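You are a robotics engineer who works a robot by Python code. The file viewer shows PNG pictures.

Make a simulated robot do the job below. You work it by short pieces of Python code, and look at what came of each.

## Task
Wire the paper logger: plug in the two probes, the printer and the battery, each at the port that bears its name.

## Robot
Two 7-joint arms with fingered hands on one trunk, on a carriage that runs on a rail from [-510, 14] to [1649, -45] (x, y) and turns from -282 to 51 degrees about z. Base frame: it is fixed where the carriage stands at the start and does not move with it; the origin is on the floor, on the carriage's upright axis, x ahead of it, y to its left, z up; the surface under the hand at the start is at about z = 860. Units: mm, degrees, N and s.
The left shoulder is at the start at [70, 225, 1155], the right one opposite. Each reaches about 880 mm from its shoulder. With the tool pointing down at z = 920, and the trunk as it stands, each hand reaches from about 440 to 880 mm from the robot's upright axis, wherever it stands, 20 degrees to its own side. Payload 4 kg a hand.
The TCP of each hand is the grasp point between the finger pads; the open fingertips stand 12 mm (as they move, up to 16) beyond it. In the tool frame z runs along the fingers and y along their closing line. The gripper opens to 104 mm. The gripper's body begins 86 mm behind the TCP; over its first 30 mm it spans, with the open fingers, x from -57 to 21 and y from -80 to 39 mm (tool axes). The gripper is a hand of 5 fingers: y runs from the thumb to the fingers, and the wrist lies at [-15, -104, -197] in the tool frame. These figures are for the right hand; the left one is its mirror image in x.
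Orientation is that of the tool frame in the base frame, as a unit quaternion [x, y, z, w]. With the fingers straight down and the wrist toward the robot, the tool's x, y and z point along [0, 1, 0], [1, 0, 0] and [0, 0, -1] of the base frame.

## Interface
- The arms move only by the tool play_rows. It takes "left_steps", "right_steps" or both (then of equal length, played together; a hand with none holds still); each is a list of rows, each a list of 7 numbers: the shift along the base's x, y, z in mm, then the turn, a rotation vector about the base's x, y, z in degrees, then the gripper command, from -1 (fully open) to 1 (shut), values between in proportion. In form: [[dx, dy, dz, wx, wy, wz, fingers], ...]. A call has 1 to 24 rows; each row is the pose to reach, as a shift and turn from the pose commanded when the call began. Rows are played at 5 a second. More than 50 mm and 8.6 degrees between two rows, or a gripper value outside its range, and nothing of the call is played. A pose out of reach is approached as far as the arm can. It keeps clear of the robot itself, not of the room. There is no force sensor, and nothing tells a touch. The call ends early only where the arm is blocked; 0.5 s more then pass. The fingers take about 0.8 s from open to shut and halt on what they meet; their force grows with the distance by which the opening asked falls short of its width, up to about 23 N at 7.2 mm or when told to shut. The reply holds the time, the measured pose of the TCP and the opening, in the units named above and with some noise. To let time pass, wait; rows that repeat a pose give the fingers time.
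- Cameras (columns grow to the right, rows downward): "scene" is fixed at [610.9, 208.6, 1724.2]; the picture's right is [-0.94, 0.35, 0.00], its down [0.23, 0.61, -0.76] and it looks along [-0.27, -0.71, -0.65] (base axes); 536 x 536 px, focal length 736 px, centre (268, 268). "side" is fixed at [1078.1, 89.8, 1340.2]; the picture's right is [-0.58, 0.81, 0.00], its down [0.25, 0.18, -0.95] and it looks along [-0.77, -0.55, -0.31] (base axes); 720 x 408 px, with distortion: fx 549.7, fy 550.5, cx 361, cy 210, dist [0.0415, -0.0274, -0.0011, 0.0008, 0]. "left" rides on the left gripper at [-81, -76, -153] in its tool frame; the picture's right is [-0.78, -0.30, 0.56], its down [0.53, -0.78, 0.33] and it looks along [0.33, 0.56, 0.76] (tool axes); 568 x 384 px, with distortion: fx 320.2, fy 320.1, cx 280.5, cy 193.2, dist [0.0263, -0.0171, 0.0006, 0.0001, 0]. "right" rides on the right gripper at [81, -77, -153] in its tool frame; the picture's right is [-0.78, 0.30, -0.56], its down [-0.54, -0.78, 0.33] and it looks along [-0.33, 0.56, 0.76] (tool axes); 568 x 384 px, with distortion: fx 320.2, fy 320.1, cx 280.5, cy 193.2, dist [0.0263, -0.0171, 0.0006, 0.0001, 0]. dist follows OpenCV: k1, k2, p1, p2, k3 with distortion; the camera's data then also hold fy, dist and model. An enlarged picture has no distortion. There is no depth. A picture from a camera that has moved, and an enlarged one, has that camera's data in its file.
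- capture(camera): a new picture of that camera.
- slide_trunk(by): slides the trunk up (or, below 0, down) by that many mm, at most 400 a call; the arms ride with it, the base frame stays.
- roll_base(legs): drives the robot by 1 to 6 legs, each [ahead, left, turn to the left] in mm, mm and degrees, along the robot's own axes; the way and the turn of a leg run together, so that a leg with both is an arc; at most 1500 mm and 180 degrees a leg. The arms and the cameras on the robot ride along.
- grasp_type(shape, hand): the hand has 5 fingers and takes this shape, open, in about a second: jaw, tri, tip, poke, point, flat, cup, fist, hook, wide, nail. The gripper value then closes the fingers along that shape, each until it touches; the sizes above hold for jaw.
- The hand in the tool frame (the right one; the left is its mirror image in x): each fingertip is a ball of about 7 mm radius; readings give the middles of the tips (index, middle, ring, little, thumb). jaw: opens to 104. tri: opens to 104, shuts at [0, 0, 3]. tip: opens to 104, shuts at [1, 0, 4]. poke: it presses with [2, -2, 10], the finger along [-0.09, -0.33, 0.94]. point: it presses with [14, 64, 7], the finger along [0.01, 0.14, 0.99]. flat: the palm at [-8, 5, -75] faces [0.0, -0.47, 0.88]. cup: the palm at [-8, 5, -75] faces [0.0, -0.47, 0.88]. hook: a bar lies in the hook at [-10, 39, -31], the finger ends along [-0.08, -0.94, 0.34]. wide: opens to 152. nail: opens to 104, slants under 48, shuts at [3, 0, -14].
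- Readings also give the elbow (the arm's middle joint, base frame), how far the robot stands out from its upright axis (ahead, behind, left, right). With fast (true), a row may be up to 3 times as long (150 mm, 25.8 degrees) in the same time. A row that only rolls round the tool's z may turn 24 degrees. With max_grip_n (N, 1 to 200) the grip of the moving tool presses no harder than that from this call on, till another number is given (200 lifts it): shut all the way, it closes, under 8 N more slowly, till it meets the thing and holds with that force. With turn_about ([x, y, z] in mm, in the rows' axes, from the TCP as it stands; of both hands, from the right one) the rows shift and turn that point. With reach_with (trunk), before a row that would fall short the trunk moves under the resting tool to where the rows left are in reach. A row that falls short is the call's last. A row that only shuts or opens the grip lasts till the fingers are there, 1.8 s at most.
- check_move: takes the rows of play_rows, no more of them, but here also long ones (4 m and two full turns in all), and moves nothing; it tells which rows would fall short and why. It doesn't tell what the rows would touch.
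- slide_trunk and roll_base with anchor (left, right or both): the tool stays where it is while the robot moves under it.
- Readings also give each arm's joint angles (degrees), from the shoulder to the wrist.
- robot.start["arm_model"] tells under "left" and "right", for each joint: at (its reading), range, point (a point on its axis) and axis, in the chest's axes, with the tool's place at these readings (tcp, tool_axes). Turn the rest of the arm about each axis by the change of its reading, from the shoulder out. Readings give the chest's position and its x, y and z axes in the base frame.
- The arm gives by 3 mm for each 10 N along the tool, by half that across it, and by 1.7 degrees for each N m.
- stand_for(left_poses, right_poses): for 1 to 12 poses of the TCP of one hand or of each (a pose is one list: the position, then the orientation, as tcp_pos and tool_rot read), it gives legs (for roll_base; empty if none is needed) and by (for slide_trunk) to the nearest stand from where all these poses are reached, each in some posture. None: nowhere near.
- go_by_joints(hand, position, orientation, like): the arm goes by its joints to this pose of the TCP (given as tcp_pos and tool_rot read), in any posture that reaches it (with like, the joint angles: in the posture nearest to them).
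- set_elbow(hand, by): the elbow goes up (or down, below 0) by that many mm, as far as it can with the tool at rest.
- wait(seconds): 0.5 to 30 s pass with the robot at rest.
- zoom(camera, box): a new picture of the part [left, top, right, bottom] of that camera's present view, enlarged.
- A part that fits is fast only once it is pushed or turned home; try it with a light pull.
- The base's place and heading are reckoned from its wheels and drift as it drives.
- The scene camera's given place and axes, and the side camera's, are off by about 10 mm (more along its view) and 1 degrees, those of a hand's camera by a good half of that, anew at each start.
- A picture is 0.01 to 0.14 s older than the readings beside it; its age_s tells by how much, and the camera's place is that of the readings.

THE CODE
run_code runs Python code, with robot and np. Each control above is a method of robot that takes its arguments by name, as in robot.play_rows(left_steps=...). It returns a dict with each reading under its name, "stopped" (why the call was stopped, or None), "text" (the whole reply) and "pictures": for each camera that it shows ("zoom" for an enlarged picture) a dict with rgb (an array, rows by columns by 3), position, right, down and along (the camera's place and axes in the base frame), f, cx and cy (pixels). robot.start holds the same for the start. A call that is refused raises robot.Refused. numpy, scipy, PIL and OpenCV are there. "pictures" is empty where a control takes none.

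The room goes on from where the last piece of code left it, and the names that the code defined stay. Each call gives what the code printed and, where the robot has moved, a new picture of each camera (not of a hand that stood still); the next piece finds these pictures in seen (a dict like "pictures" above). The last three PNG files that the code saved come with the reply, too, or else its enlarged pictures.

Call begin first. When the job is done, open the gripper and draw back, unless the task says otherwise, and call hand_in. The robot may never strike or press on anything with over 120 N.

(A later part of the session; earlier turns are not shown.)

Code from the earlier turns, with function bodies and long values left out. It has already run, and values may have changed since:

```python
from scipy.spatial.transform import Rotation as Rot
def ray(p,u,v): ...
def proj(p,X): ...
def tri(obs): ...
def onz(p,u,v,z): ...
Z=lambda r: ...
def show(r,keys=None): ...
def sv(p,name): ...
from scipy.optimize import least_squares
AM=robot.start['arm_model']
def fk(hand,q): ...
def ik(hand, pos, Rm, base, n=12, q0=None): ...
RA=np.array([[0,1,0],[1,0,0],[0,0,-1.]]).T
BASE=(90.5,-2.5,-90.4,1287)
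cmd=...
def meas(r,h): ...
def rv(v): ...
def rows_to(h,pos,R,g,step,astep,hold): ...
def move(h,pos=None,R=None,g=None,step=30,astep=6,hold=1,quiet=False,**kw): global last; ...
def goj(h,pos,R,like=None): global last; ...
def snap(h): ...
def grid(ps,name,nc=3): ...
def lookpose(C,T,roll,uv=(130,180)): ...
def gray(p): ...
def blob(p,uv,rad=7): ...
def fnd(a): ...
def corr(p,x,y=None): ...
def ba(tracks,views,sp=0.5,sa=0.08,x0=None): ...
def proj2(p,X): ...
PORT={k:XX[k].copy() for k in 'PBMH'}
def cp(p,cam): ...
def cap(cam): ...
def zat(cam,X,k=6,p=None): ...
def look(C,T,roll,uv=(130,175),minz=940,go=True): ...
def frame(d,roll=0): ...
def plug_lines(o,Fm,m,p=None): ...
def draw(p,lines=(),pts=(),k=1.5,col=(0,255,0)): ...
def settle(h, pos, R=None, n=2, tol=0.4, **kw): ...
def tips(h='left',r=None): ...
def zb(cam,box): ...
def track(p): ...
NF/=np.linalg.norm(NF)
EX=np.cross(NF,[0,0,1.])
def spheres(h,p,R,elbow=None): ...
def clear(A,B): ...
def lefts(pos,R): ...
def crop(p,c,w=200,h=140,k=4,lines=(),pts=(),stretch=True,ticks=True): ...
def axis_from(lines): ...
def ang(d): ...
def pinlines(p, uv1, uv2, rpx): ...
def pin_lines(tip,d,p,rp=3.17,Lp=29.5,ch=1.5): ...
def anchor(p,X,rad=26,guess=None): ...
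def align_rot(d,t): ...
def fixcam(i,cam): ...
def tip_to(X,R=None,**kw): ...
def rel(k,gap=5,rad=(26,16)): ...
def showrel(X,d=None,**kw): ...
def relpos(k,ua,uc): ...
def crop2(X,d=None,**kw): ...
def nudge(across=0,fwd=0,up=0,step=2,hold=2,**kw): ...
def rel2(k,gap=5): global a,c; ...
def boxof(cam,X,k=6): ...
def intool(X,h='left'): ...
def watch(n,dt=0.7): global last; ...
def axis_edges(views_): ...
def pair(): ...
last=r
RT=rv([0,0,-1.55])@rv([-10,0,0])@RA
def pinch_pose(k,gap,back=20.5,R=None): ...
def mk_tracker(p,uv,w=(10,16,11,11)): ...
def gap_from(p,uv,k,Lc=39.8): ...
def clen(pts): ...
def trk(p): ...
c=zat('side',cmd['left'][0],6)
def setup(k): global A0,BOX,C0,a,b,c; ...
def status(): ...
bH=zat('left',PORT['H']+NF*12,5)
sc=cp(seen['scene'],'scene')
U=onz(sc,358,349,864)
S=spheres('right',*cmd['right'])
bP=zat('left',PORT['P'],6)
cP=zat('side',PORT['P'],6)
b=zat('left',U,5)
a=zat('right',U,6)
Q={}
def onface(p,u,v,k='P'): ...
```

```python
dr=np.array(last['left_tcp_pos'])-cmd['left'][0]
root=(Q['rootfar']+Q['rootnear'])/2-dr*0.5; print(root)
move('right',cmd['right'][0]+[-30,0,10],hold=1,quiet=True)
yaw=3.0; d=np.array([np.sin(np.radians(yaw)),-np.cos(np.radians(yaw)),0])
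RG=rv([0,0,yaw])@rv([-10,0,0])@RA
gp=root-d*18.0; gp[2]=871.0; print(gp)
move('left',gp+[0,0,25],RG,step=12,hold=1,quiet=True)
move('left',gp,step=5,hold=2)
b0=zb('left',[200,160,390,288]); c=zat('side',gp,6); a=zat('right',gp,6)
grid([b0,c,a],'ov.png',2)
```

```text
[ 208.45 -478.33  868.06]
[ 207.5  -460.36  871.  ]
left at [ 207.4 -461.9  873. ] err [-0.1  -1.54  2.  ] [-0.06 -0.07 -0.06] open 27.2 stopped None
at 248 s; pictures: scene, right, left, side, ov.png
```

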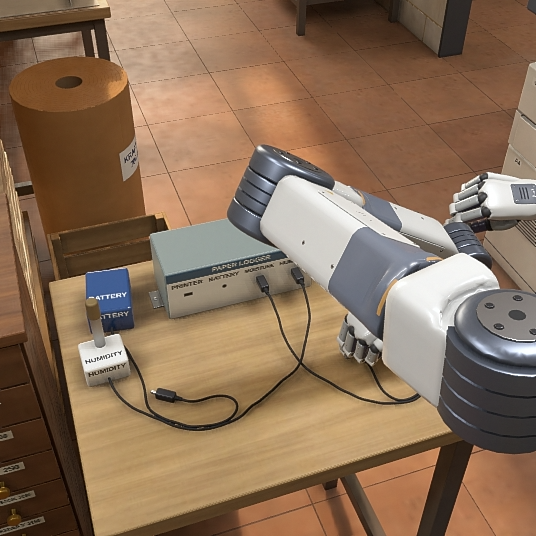

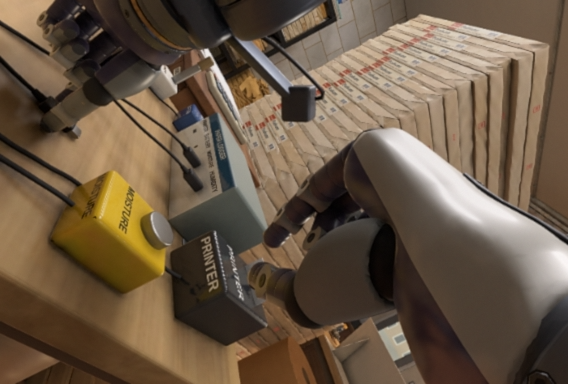

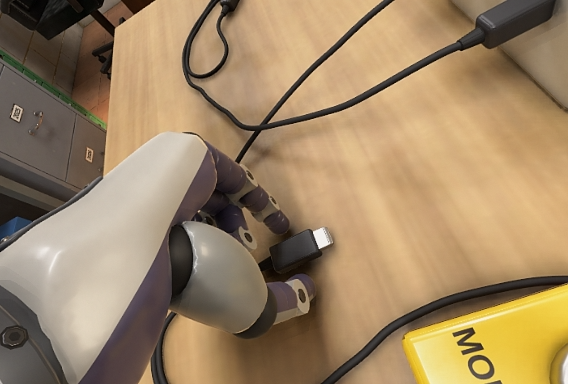

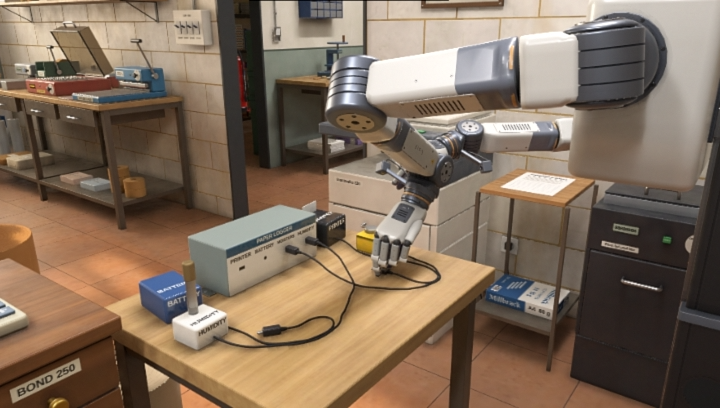

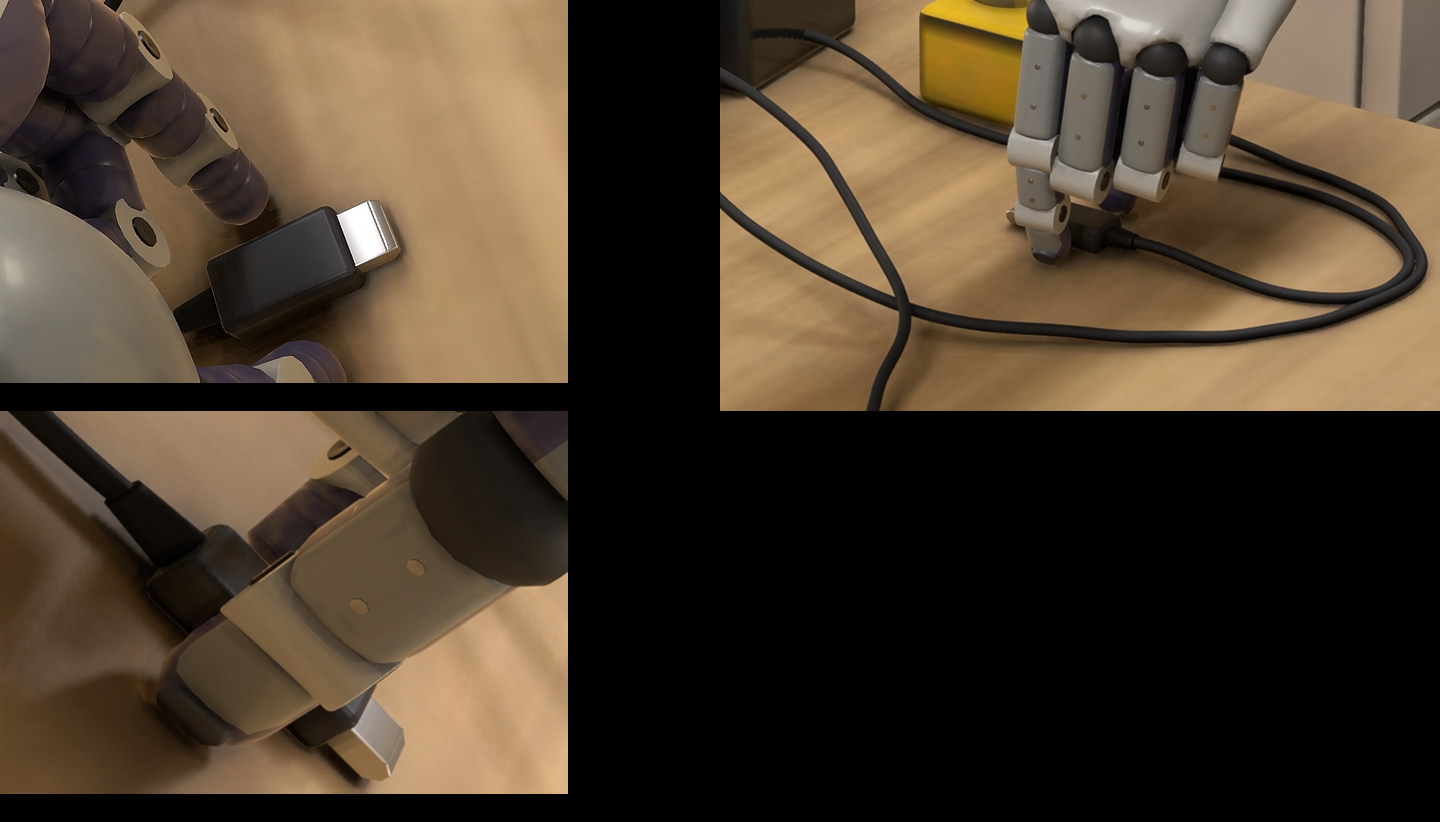

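```python
move('left',g=1.0,hold=5,max_grip_n=200); print(last['left_fingertips'])
b1=zb('left',[200,160,390,288])
move('left',cmd['left'][0]+[0,0,40],step=8,hold=2)
b2=zb('left',[200,160,390,288]); a=zat('right',cmd['left'][0]+[0,-8,-5],6); c=zat('side',cmd['left'][0],6)
grid([b1,b2,a,c],'ov.png',2)
```

```text
left at [ 207.3 -462.1  872.8] err [-0.2  -1.74  1.8 ] [-0.06 -0.23 -0.05] open 7.2 stopped None
[[-0.7, 10.0, 4.4], [7.9, -2.6, -58.2], [25.6, -5.6, -64.7], [37.0, -6.2, -70.2], [0.3, -14.8, 3.4]]
left at [ 206.  -461.9  910.3] err [-1.5  -1.54 -0.7 ] [ 0.02 -0.15 -0.06] open 9.6 stopped None
at 252 s; pictures: scene, left, side, ov.png
```

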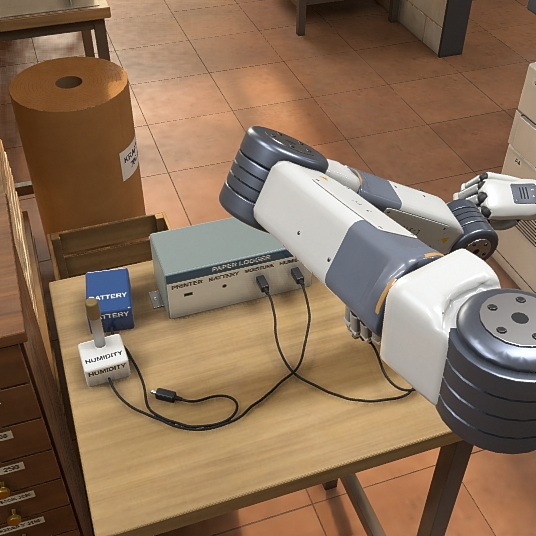

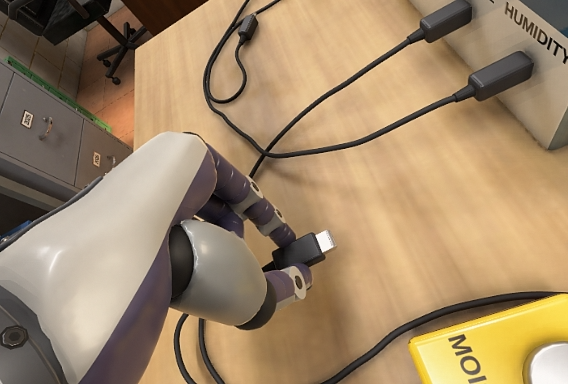

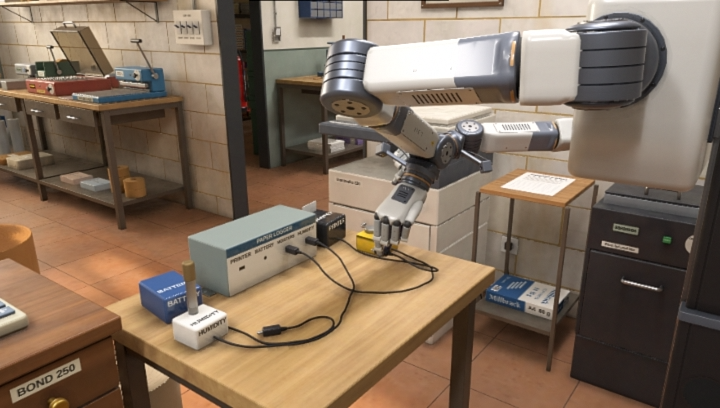

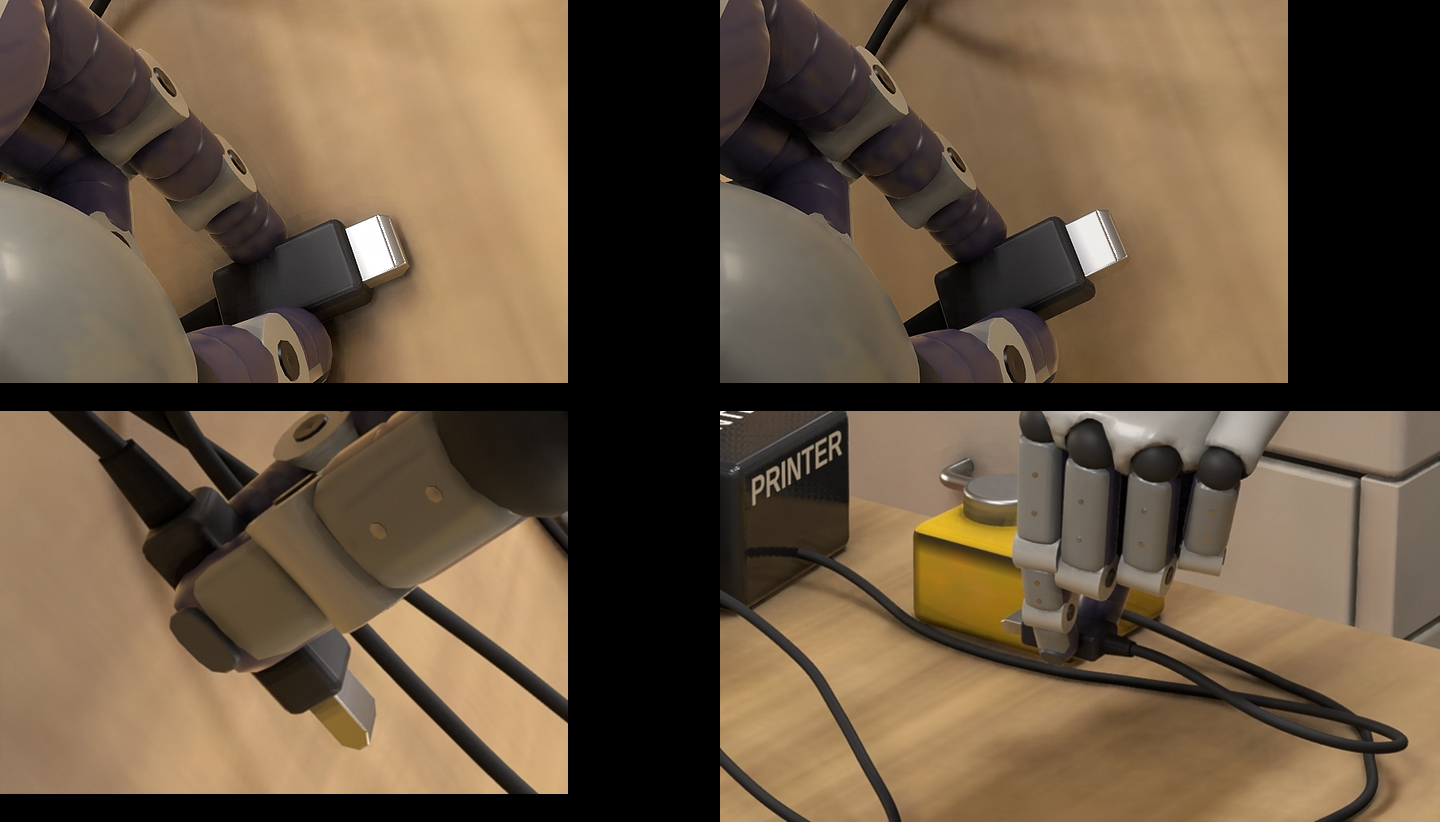

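```python
KEY='P'
move('left',[215,-460,975],RT,step=12,hold=0,quiet=True)
move('left',[420,-480,985],RT,step=15,hold=0,quiet=True)
move('left',[436,-540,940],RT,step=12,hold=1)
sv(cap('side'),'s.png')
move('left',PORT['P']+NF*(27+20)+[1.5,0,5.5],RT,step=10,hold=2)
p,R=lookpose(np.array([170,-365,1025.]),(420,-620,909),-45,(100,160)); S=spheres('right',p,R)
print(p,[round(clear(S,lefts(PORT['P']+NF*gap+[0,0,5],RT))) for gap in(60,17)])
move('right',cmd['right'][0]+[0,10,40],hold=0,quiet=True)
look((170,-365,1025),(420,-620,909),-45,uv=(100,160),minz=930)
LB=[250,200,345,264]
BOX={cam:boxof(cam,PORT['P']+NF*14) for cam in('right','side')}
a=zb('right',BOX['right']); c=zb('side',BOX['side']); b=zb('left',LB)
grid([a,c,b],'ov.png',2)
```

```text
left at [ 435.3 -540.6  938.7] err [-0.7 -0.6 -1.3] [-0.07 -0.14 -0.07] open 9.7 stopped None
left at [ 434.5 -583.9  914.3] err [-0.41 -0.44 -0.5 ] [-0.15 -0.06 -0.07] open 9.7 stopped None
[ 208.55 -548.84 1000.17] [56, 59]
tcp [ 209. -549. 1000.] minz 939.0 wrist [  67. -385. 1053.] [ 54.  22. -90. 104. 144.  44. -98.]
right at [ 208.  -550.6  998.5] err [-0.55 -1.76 -1.67] [ 0.09  0.07 -0.2 ] open 8.4 stopped None
at 267 s; pictures: scene, right, left, side, s.png, ov.png
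```

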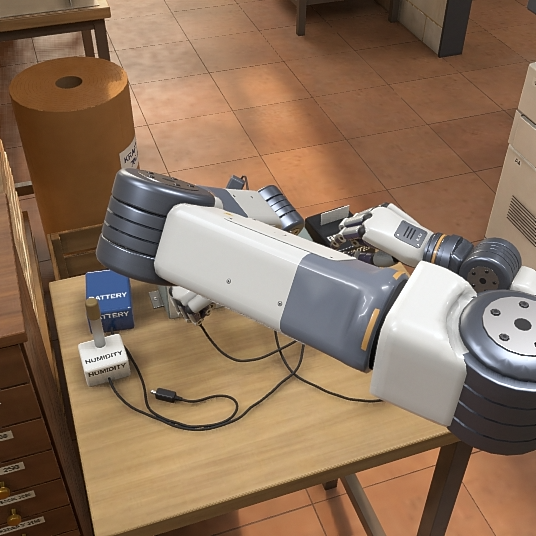

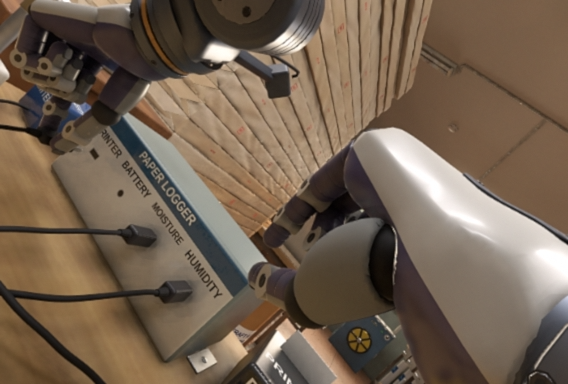

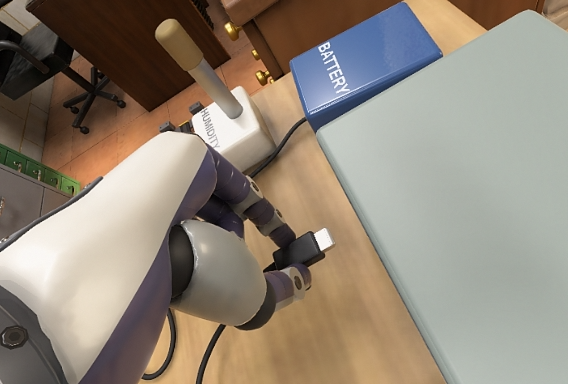

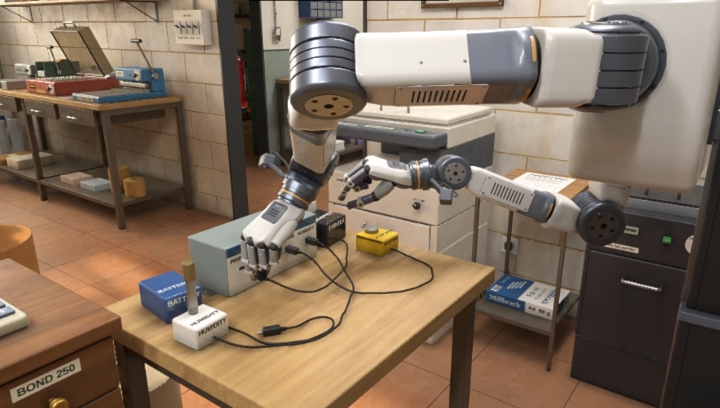

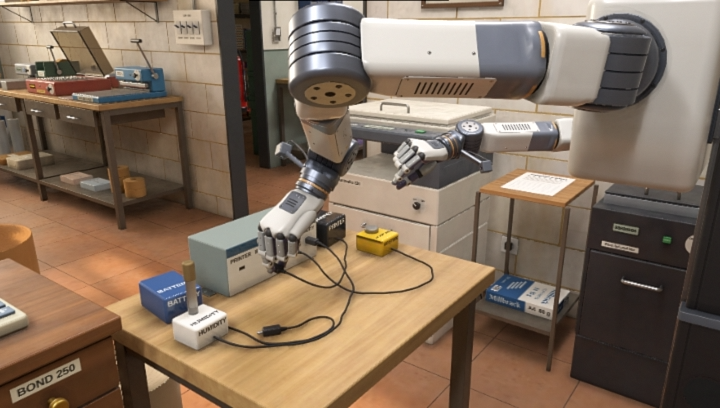

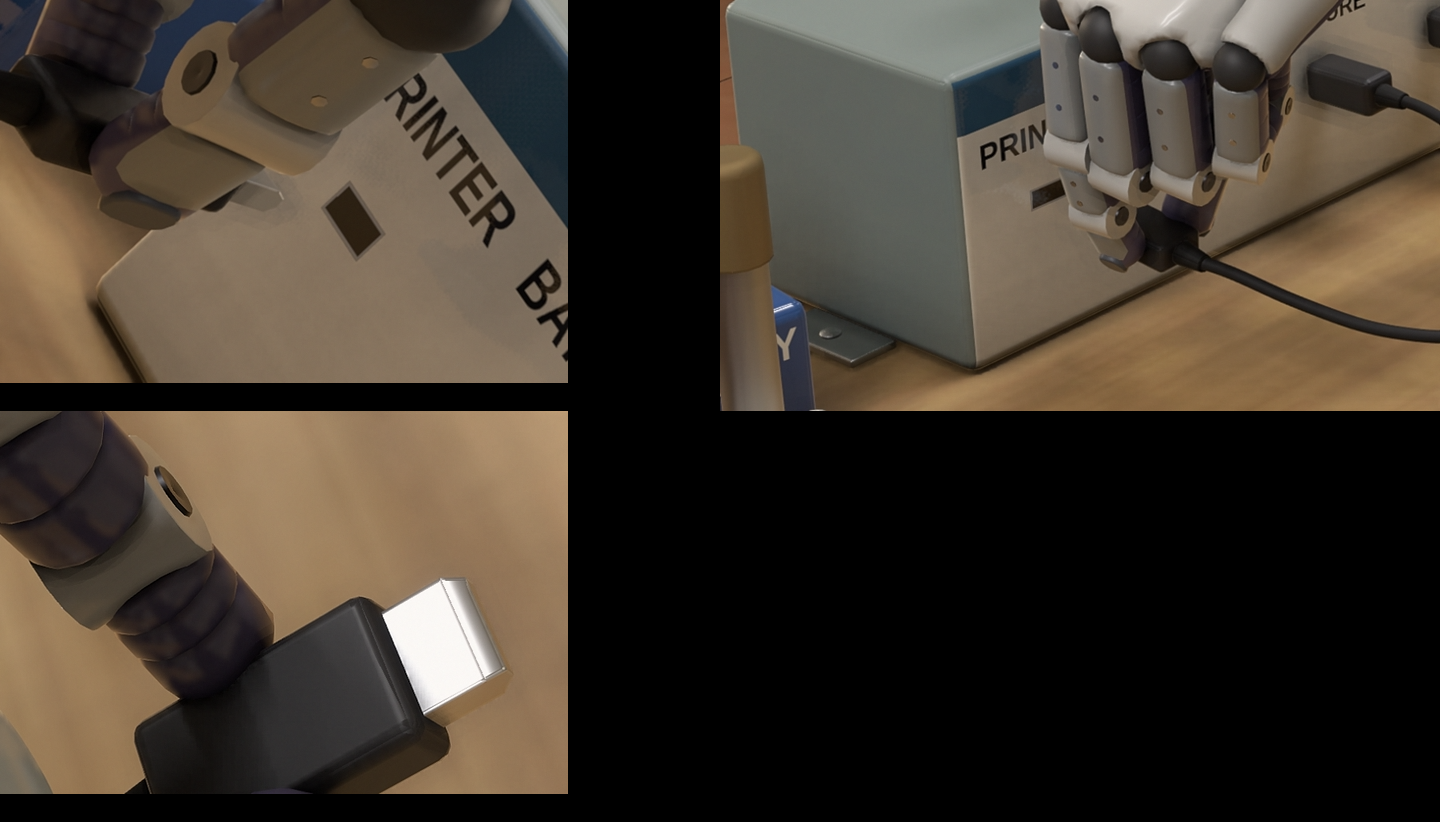

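```python
LSP=lefts(PORT['P']+NF*17+[0,0,5],RT)+lefts(PORT['P']+NF*50+[0,0,5],RT)
rg=np.array(AM['right']['range'])
for C in [(90,-490,1030),(60,-480,1040),(110,-470,1040),(90,-510,1050),(130,-450,1030)]:
    for roll in(-75,-60,-45):
        for uv in[(100,160),(100,100)]:
            p,R=lookpose(np.array(C,float),(432,-620,909),roll,uv); S=spheres('right',p,R)
            o=ik('right',p,R,BASE,n=1,q0=np.array(last['right_joint angles']))
            print(C,roll,uv,p.round(0),'minz',round(min(c_[2]-r for c_,r in S)),round(clear(S,LSP)),o[0][1].round(0) if o else None)
```

```text
(90, -490, 1030) -75 (100, 160) [ 225. -622. 1049.] minz 998 33 [  43.   12.  -50.   80.  101.  -30. -100.]
(90, -490, 1030) -75 (100, 100) [ 202. -643. 1037.] minz 998 58 [ 47.  17. -58.  83.  85. -19. -77.]
(90, -490, 1030) -60 (100, 160) [ 213. -634. 1028.] minz 998 56 [ 40.  10. -44.  77.  98. -31. -89.]
(90, -490, 1030) -60 (100, 100) [ 189. -650. 1010.] minz 991 82 [ 45.  16. -55.  80.  83. -20. -64.]
(90, -490, 1030) -45 (100, 160) [ 202. -641. 1004.] minz 986 78 [ 38.  10. -43.  74.  98. -29. -77.]
(90, -490, 1030) -45 (100, 100) [ 179. -650.  981.] minz 962 105 [ 38.  12. -46.  77.  76. -26. -52.]
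(60, -480, 1040) -75 (100, 160) [ 195. -611. 1059.] minz 1008 59 [ 44.  18. -51.  86. 104. -29. -99.]
(60, -480, 1040) -75 (100, 100) [ 172. -633. 1047.] minz 1008 81 [ 44.  21. -53.  88.  84. -22. -76.]
(60, -480, 1040) -60 (100, 160) [ 183. -624. 1039.] minz 1008 78 [ 39.  15. -44.  83.  99. -31. -86.]
(60, -480, 1040) -60 (100, 100) [ 160. -640. 1020.] minz 1001 102 [ 42.  20. -51.  85.  82. -23. -63.]
(60, -480, 1040) -45 (100, 160) [ 172. -630. 1014.] minz 996 98 [ 36.  13. -40.  80.  95. -32. -74.]
(60, -480, 1040) -45 (100, 100) [ 150. -639.  991.] minz 972 123 [ 39.  19. -48.  83.  78. -25. -49.]
(110, -470, 1040) -75 (100, 160) [ 236. -611. 1053.] minz 1008 17 [ 47.  15. -59.  86.  87. -20. -80.]
(110, -470, 1040) -75 (100, 100) [ 210. -631. 1041.] minz 1008 42 [ 48.  17. -61.  88.  52. -18. -42.]
(110, -470, 1040) -60 (100, 160) [ 222. -623. 1033.] minz 1008 40 [ 44.  14. -55.  83.  85. -20. -68.]
(110, -470, 1040) -60 (100, 100) [ 197. -637. 1014.] minz 996 66 [ 44.  17. -58.  86.  52. -20. -32.]
(110, -470, 1040) -45 (100, 160) [ 210. -628. 1009.] minz 990 63 [ 38.  12. -48.  81.  79. -23. -56.]
(110, -470, 1040) -45 (100, 100) [ 186. -635.  986.] minz 968 90 [ 40.  15. -53.  84.  52. -22. -22.]
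(90, -510, 1050) -75 (100, 160) [ 232. -635. 1060.] minz 1018 29 [ 46.   9. -47.  75.  98. -37. -98.]
(90, -510, 1050) -75 (100, 100) [ 209. -657. 1048.] minz 1018 55 [ 50.  14. -56.  78.  88. -26. -80.]
(90, -510, 1050) -60 (100, 160) [ 220. -648. 1039.] minz 1018 52 [ 45.   8. -45.  72.  98. -36. -87.]
(90, -510, 1050) -60 (100, 100) [ 196. -664. 1021.] minz 1003 78 [ 49.  14. -55.  75.  86. -26. -67.]
(90, -510, 1050) -45 (100, 160) [ 208. -654. 1016.] minz 997 74 [ 44.   9. -45.  70.  98. -33. -75.]
(90, -510, 1050) -45 (100, 100) [ 184. -664.  993.] minz 975 100 [ 44.  11. -47.  73.  79. -31. -53.]
(130, -450, 1030) -75 (100, 160) [ 244. -600. 1046.] minz 998 7 [ 50.  17. -69.  89.  54. -10. -43.]
(130, -450, 1030) -75 (100, 100) [ 218. -618. 1034.] minz 998 32 [ 47.  18. -66.  92.  20. -18.  -9.]
(130, -450, 1030) -60 (100, 160) [ 230. -611. 1026.] minz 998 30 [ 43.  15. -61.  87.  59. -12. -41.]
(130, -450, 1030) -60 (100, 100) [ 204. -623. 1007.] minz 988 57 [ 43.  17. -61.  89.  24. -19.  -4.]
(130, -450, 1030) -45 (100, 160) [ 218. -616. 1002.] minz 983 54 [ 39.  14. -56.  85.  57. -13. -29.]
(130, -450, 1030) -45 (100, 100) [ 194. -621.  978.] minz 960 82 [ 36.  14. -52.  88.  32. -23.  -6.]
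at 267 s; pictures: none, as the robot has not moved
```

```python
a45=anchor(a,PORT['P'],45)
look((110,-480,1040),(432,-620,909),-60,uv=(100,160),minz=965)
BOX={cam:boxof(cam,PORT['P']+NF*24) for cam in('right','side')}
a=anchor(zb('right',BOX['right']),PORT['P'],36); c=zb('side',BOX['side']); b=zb('left',LB); A0,C0=a,c
Xc=PORT['P']+NF*25
grid([crop(a,proj2(a,Xc)[0],420,280,2),crop(b,(420,250),240,170,3.5),crop(a,proj2(a,PORT['P']+NF*20)[0],140,95,6),crop(c,proj2(c,Xc+NF*20)[0],140,95,6)],'ov.png',2)
```

```text
right hole at [352.7  220.73] shift [1.77 0.68]
tcp [ 226. -630. 1032.] minz 971.0 wrist [  32. -536. 1092.] [ 44.  13. -54.  80.  91. -22. -75.]
right at [ 224.3 -629.8 1032.7] err [-1.49 -0.03  0.58] [ 0.01 -0.13 -0.01] open 8.4 stopped None
right hole at [394.88 297.49] shift [7.17 2.87]
at 269 s; pictures: scene, right, side, ov.png
```

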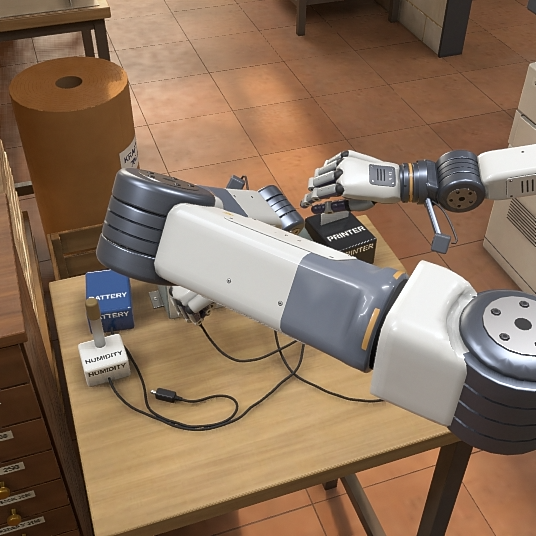

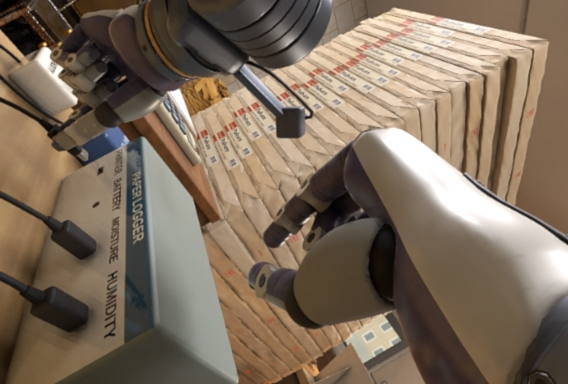

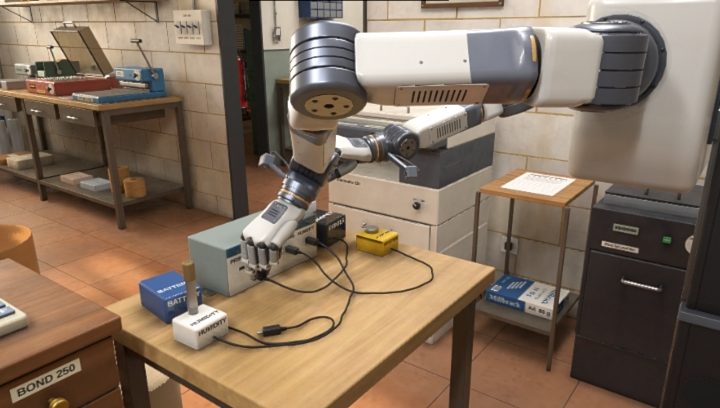

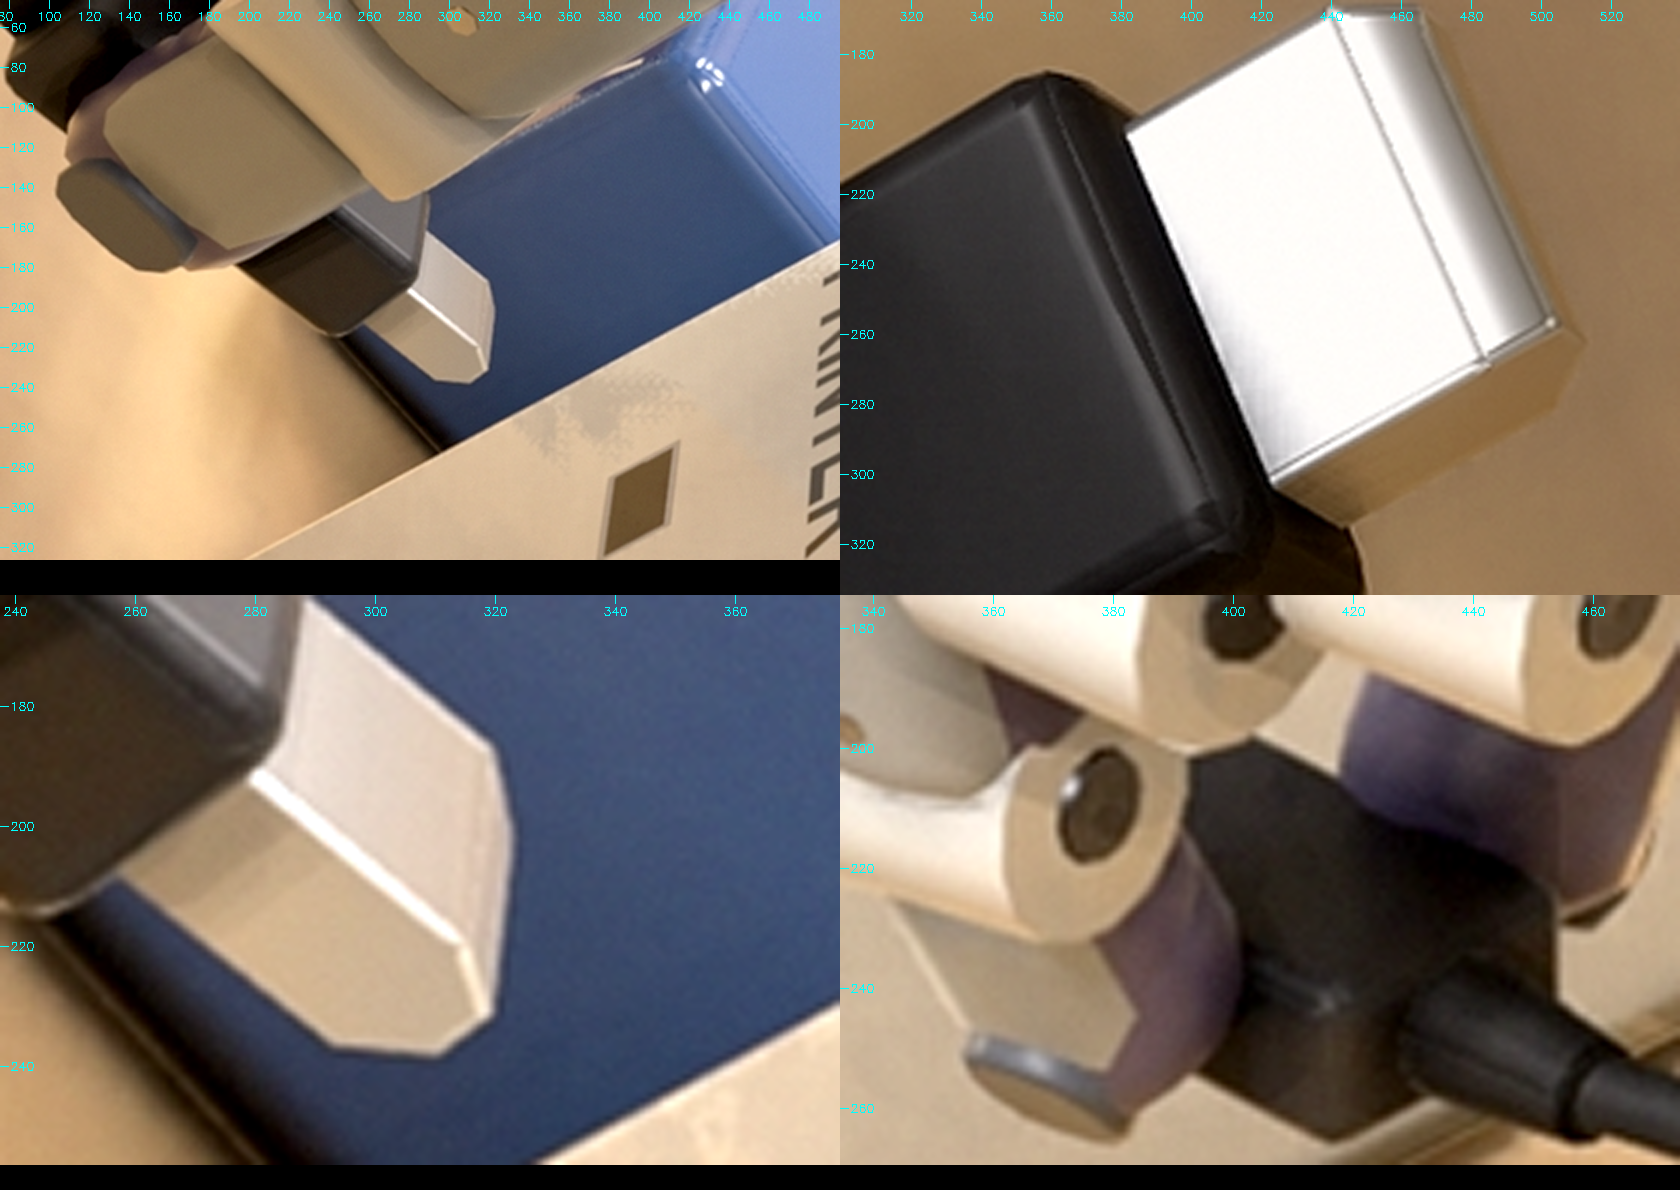

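```python
def bl_pts(dm):
    W,H,Lc,Lp,Wt,Ht=dm; P={}
    for sn,sy in(('f',1),('n',-1)):
        for tn,sz in(('t',1),('b',-1)):
            P['r'+sn+tn]=(-Lp,sy*W/2,sz*H/2); P['c'+sn+tn]=(Lc-Lp,sy*W/2,sz*H/2); P['t'+sn+tn]=(0,sy*Wt/2,sz*Ht/2)
    return {k:np.array(v,float) for k,v in P.items()}
F0=np.c_[-NF,EX,[0,0,1.]]; print(np.linalg.det(F0))
DM=np.array([11.6,4.6,6.7,9,9,1.8])
def bl_fit(obs,edges=(),free=True,x0=None):
    def res(x):
        Fm=F0@rv(x[3:6]); P=bl_pts(x[6:12]); out=[]
        for p,dd,sh in obs:
            for k,uv in dd.items(): out+=list(proj2(p,x[:3]+Fm@P[k])[0]+(x[12:14] if sh else 0)-uv)
        for p,k1,k2,uv in edges:
            u1,u2=proj2(p,x[:3]+np.array([P[k1],P[k2]])@Fm.T); t=(u2-u1)/np.linalg.norm(u2-u1); w=np.array(uv)-u1; out.append(t[0]*w[1]-t[1]*w[0])
        return np.r_[out,(x[6:12]-DM)/(1.0 if free else 0.01),x[12:14]/10]
    s=least_squares(res,np.r_[PORT['P']+NF*20,0,0,0,DM,0,0]); x=s.x; e=x[:3]-PORT['P']
    print('tip across %.2f gap %.2f up %.2f'%(e@EX,e@NF,e[2]),'roll,pitch(down+),yaw',x[3:6],'dims',x[6:12],'shift',x[12:],'rms',np.sqrt(np.mean(s.fun**2)).round(2))
    return x
oa={'cnt':(314,220),'cnb':(293,236.5),'tnt':(319.5,231.5),'tnb':(311,238),'cft':(320,187),'tft':(323,202)}
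ob={'rft':(381.5,201),'rnt':(423,302),'rnb':(444,315),'cft':(440,167),'cnt':(484,268),'cnb':(503,281),'tft':(466,166),'tnt':(503.5,256),'tnb':(512,262)}
x=bl_fit([(a,oa,False),(b,ob,True)],[(a,'rnt','cnt',(279.5,191.5)),(a,'rnb','cnb',(256,208.5)),(a,'rft','cft',(288,162))])
def bl_lines(X,Fm,dm):
    P=bl_pts(dm); L=[[P[s+q] for q in('ft','nt','nb','fb','ft')] for s in'rct']+[[P[s+q] for s in'rct'] for q in('ft','nt','nb','fb')]
    return [np.array(l)@Fm.T+X for l in L]
Fm=F0@rv(x[3:6]); L=bl_lines(x[:3],Fm,x[6:12]); col=x[:3]-Fm[:,0]*48.5
grid([crop(a,proj2(a,x[:3])[0],140,95,6,L),crop(a45,proj2(a45,x[:3])[0],140,95,6,L),crop(c,proj2(c,Xc+NF*20)[0],140,95,6,plug_lines(x[:3]-Fm[:,0]*9,Fm,dict(L=29,W=16,H=11,Lp=9,pw=11.6,ph=4.6)),[col])],'ov.png',2)
```

```text
1.0
tip across 0.05 gap 17.94 up -0.21 roll,pitch(down+),yaw [-2.49 -8.06 -0.27] dims [11.68  4.56  6.87  8.86 10.34  1.85] shift [0.93 2.32] rms 0.53
at 269 s; pictures: ov.png
```

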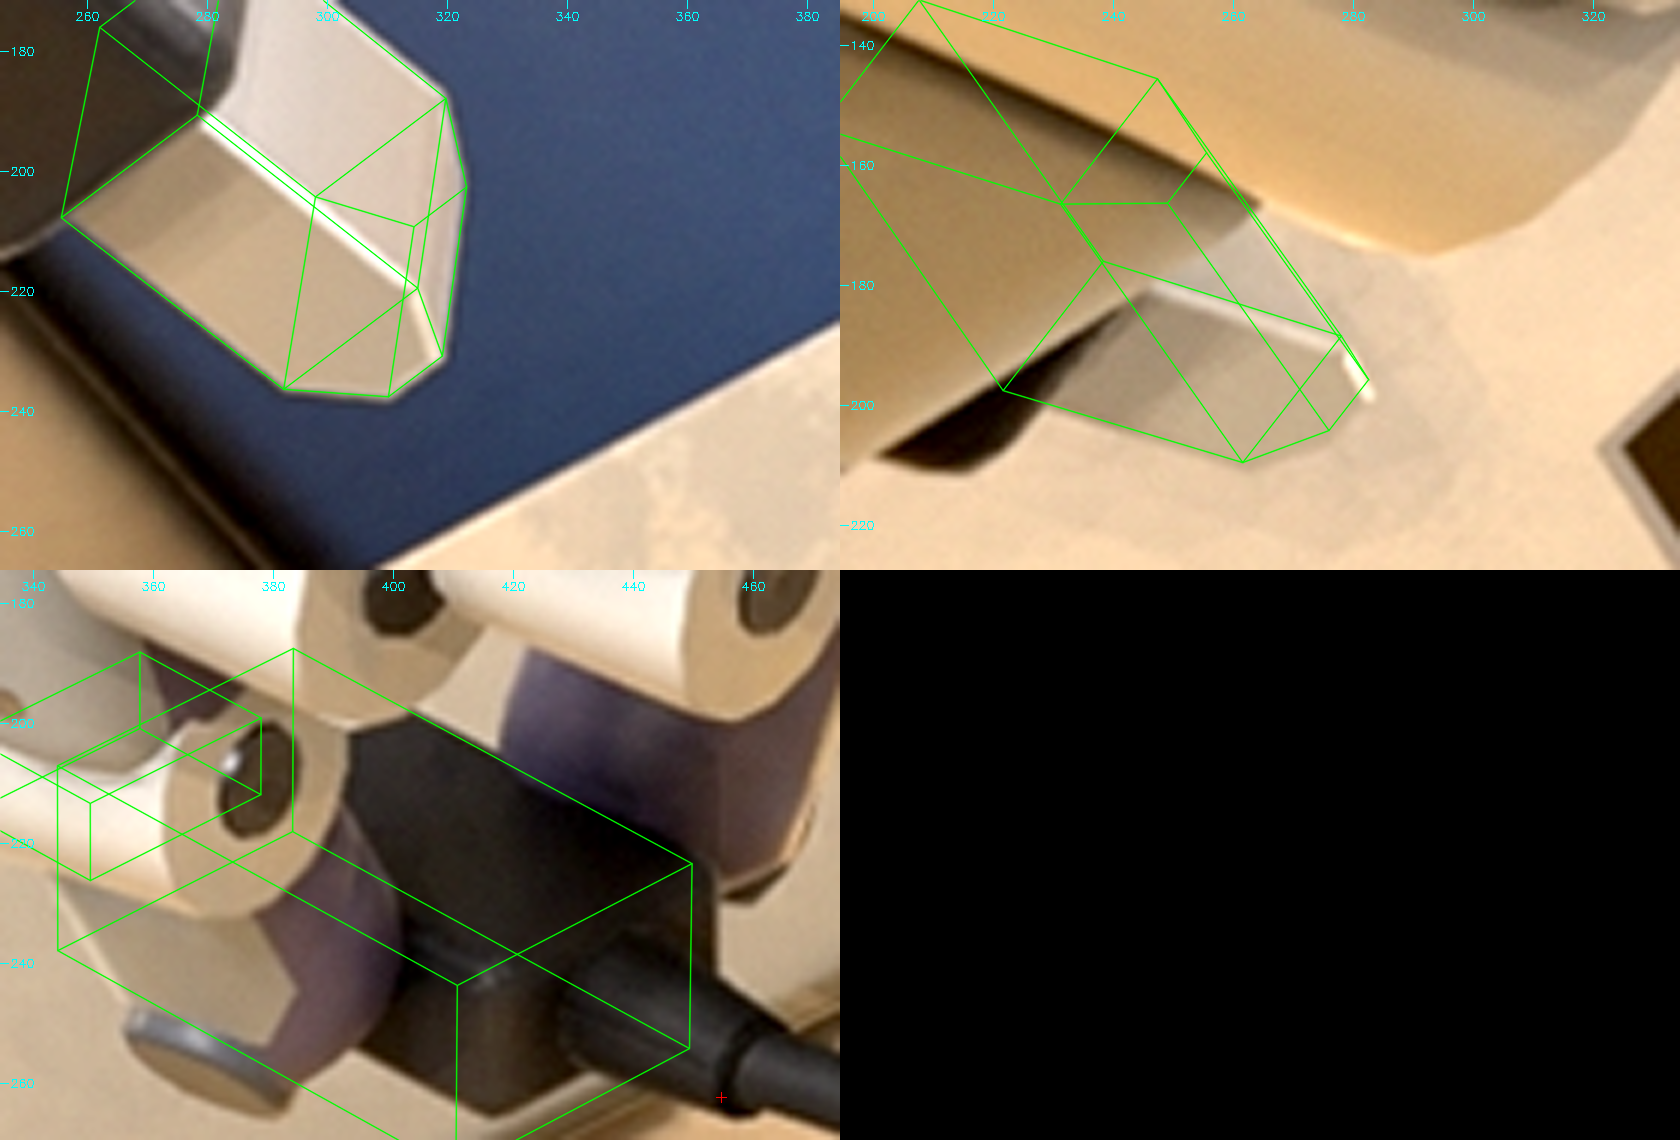

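```python
def bl_fit(obs,edges=(),collar=(),free=False):
    def res(x):
        Fm=F0@rv(x[3:6]); P=bl_pts(x[6:12]); out=[]
        for p,dd,sh in obs:
            for k,uv in dd.items(): out+=list(proj2(p,x[:3]+Fm@P[k])[0]+(x[12:14] if sh else 0)-uv)
        for p,k1,k2,uv in edges:
            u1,u2=proj2(p,x[:3]+np.array([P[k1],P[k2]])@Fm.T); t=(u2-u1)/np.linalg.norm(u2-u1); w=np.array(uv)-u1; out.append(t[0]*w[1]-t[1]*w[0])
        for p,uv in collar: out+=list(proj2(p,x[:3]-Fm[:,0]*x[14])[0]-uv)
        return np.r_[out,(x[6:12]-DM)/(1.0 if free else 0.05),x[12:14]/8,(x[14]-LCU)/1.0]
    s=least_squares(res,np.r_[PORT['P']+NF*20,0,0,0,DM,0,0,LCU]); x=s.x; e=x[:3]-PORT['P']
    print('tip across %.2f gap %.2f up %.2f'%(e@EX,e@NF,e[2]),'roll,pitch(down+),yaw',x[3:6],'shift',x[12:],'rms',np.sqrt(np.mean(s.fun**2)).round(2))
    return x
DM=x[6:12].copy(); LCU=49
x=bl_fit([(a,oa,False),(b,ob,True),(a45,{'cnt':(277.5,190),'tnt':(283,198.5)},False)],[(a,'rnt','cnt',(279.5,191.5)),(a,'rnb','cnb',(256,208.5)),(a,'rft','cft',(288,162))],[(c,(458,257))])
Fm=F0@rv(x[3:6])
TT=cmd['left'][1].T@(x[:3]-cmd['left'][0]); print(TT)
Rn=F0@Fm.T@cmd['left'][1]
print(np.degrees(Rot.from_matrix(Rn@RA.T).as_rotvec()))
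tip_to(PORT['P']+NF*13,Rn,step=4,astep=2,hold=3)
rel2('P'); b=zb('left',LB)
X=PORT['P']+NF*13; L=bl_lines(X,F0,DM)
grid([crop(a,proj2(a,X)[0],140,95,6,L),crop(b,(430,240),240,170,3.5),crop(a,proj2(a,X)[0],140,95,6),crop(c,proj2(c,X+NF*30)[0],140,95,6,plug_lines(X+NF*9,F0,dict(L=29,W=16,H=10,Lp=9,pw=11.6,ph=4.6)),[X+NF*x[14]])],'ov.png',2)
```

```text
tip across -0.39 gap 18.13 up -0.13 roll,pitch(down+),yaw [-2.37 -6.65  0.2 ] shift [ 1.12 -2.14 48.62] rms 0.69
[-27.5   -1.89  10.57]
[-3.38 -2.3  -1.95]
left at [ 433.7 -590.2  919. ] err [-1.23 -0.75  0.68] [-0.19  0.04  0.24] open 9.7 stopped None
at 271 s; pictures: scene, left, side, ov.png
```

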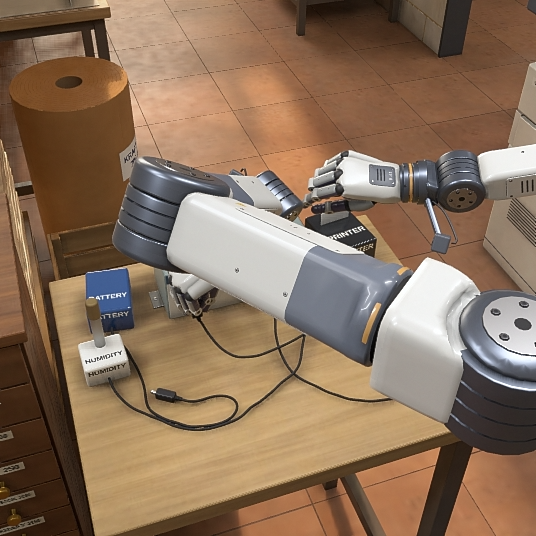

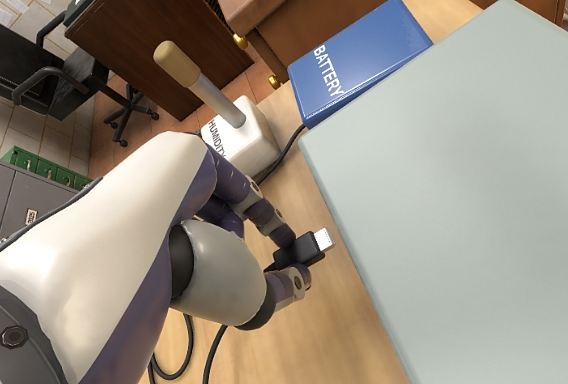

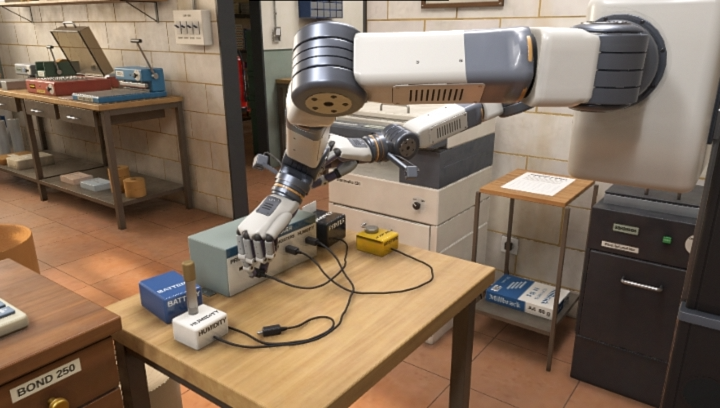

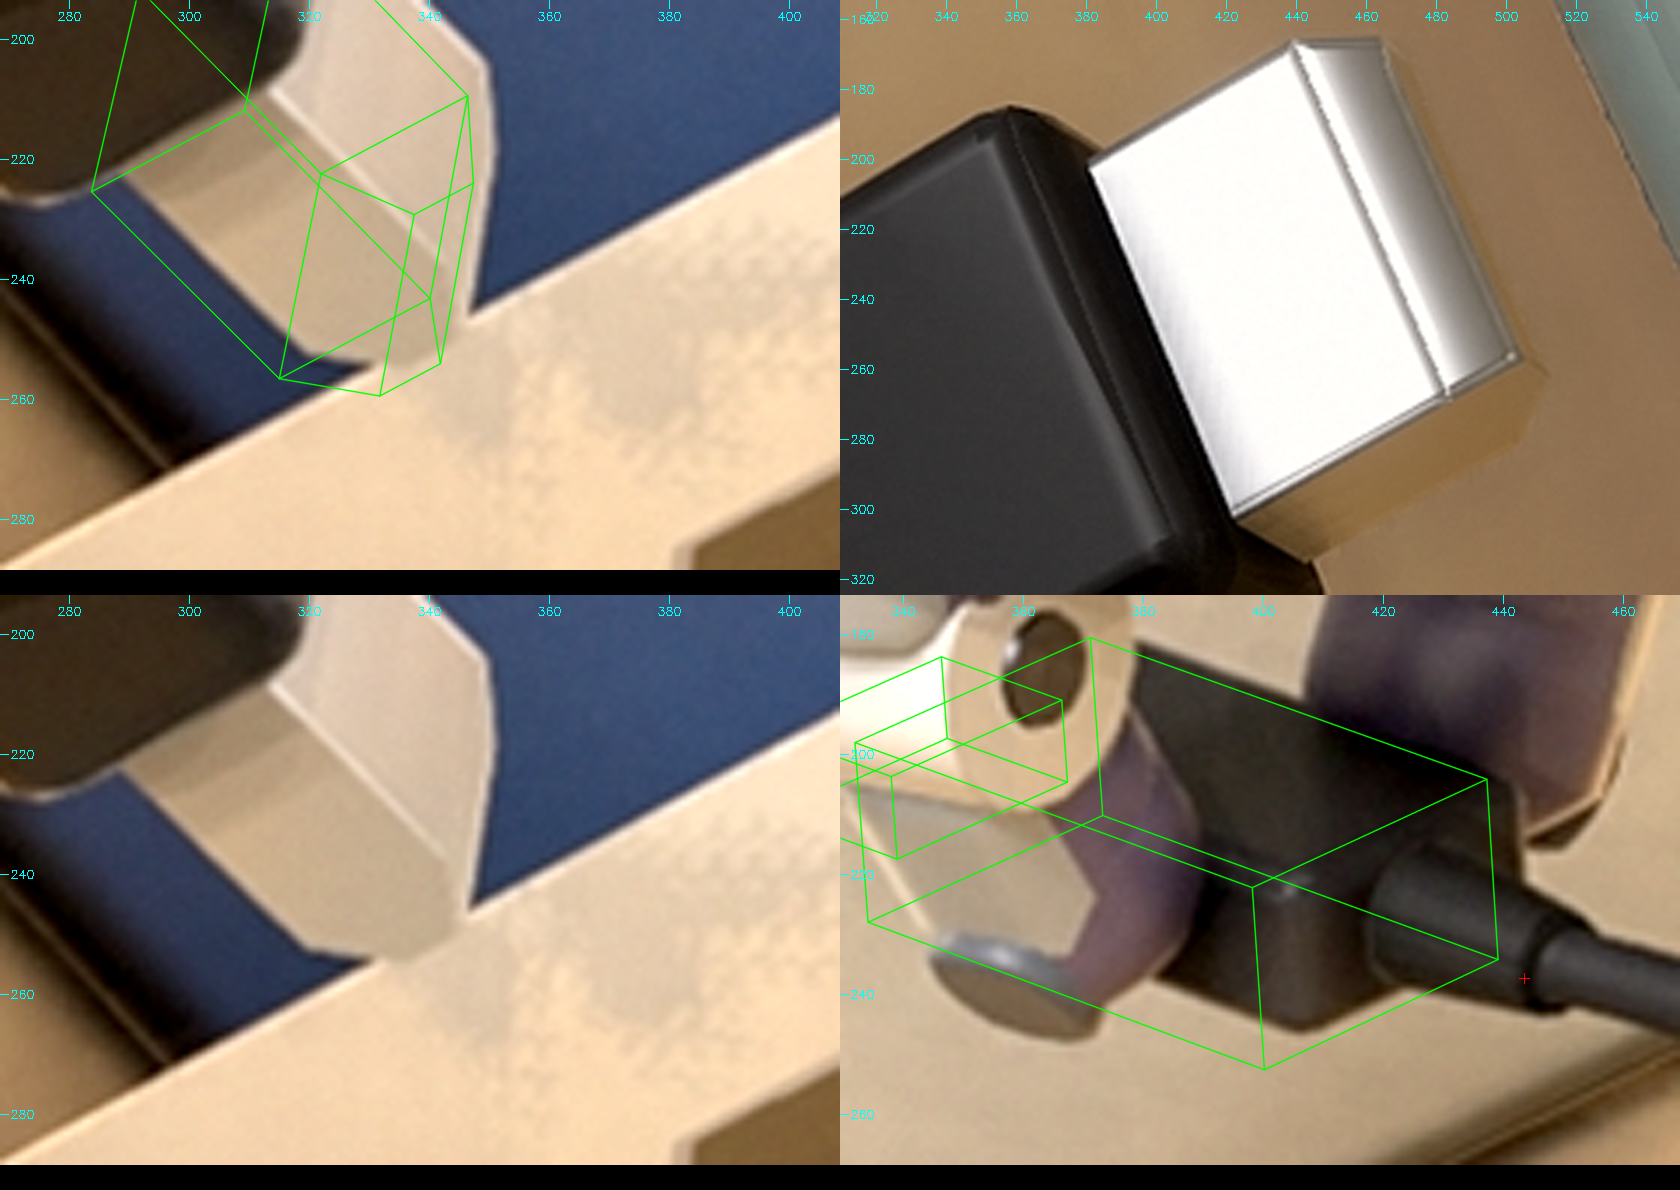

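```python
oa={'cnt':(344,238),'cnb':(319,252),'tnb':(336,255),'cft':(350,204.5),'tft':(351.3,219)}
ob={'rft':(380.5,201),'rnt':(422,302),'rnb':(444,315),'cft':(439,166.5),'cnt':(483,268),'cnb':(503,281),'tft':(465,166),'tnt':(503,256),'tnb':(512,262)}
LCU=48.6
x=bl_fit([(a,oa,False),(b,ob,True)],[(a,'rnt','cnt',(313.5,208.5)),(a,'rnb','cnb',(288.5,223)),(a,'rft','cft',(337.5,193.5))],[(c,(448,236))])
e=x[:3]-PORT['P']
nudge(-(e@EX),e@NF-2.0,-e[2],step=2.5)
def showbl(gap):
    global b
    rel2('P'); b=zb('left',LB); X=PORT['P']+NF*gap; L=bl_lines(X,F0,DM)
    grid([crop(a,proj2(a,X)[0],140,95,6,L),crop(c,proj2(c,X+NF*30)[0],140,95,6,plug_lines(X+NF*9,F0,dict(L=29,W=16,H=10,Lp=9,pw=11.6,ph=4.6)),[X+NF*LCU]),crop(a,proj2(a,X)[0],140,95,6),b],'ov.png',2)
showbl(2.0)
```

```text
tip across -0.46 gap 13.58 up 1.21 roll,pitch(down+),yaw [-0.71 -1.04  0.29] shift [ 7.76 -9.96 49.06] rms 0.45
left at [ 433.8 -600.9  917.5] err [-1.28  0.14  0.39] [-0.19  0.04  0.24] open 9.7 stopped None
at 273 s; pictures: scene, left, side, ov.png
```

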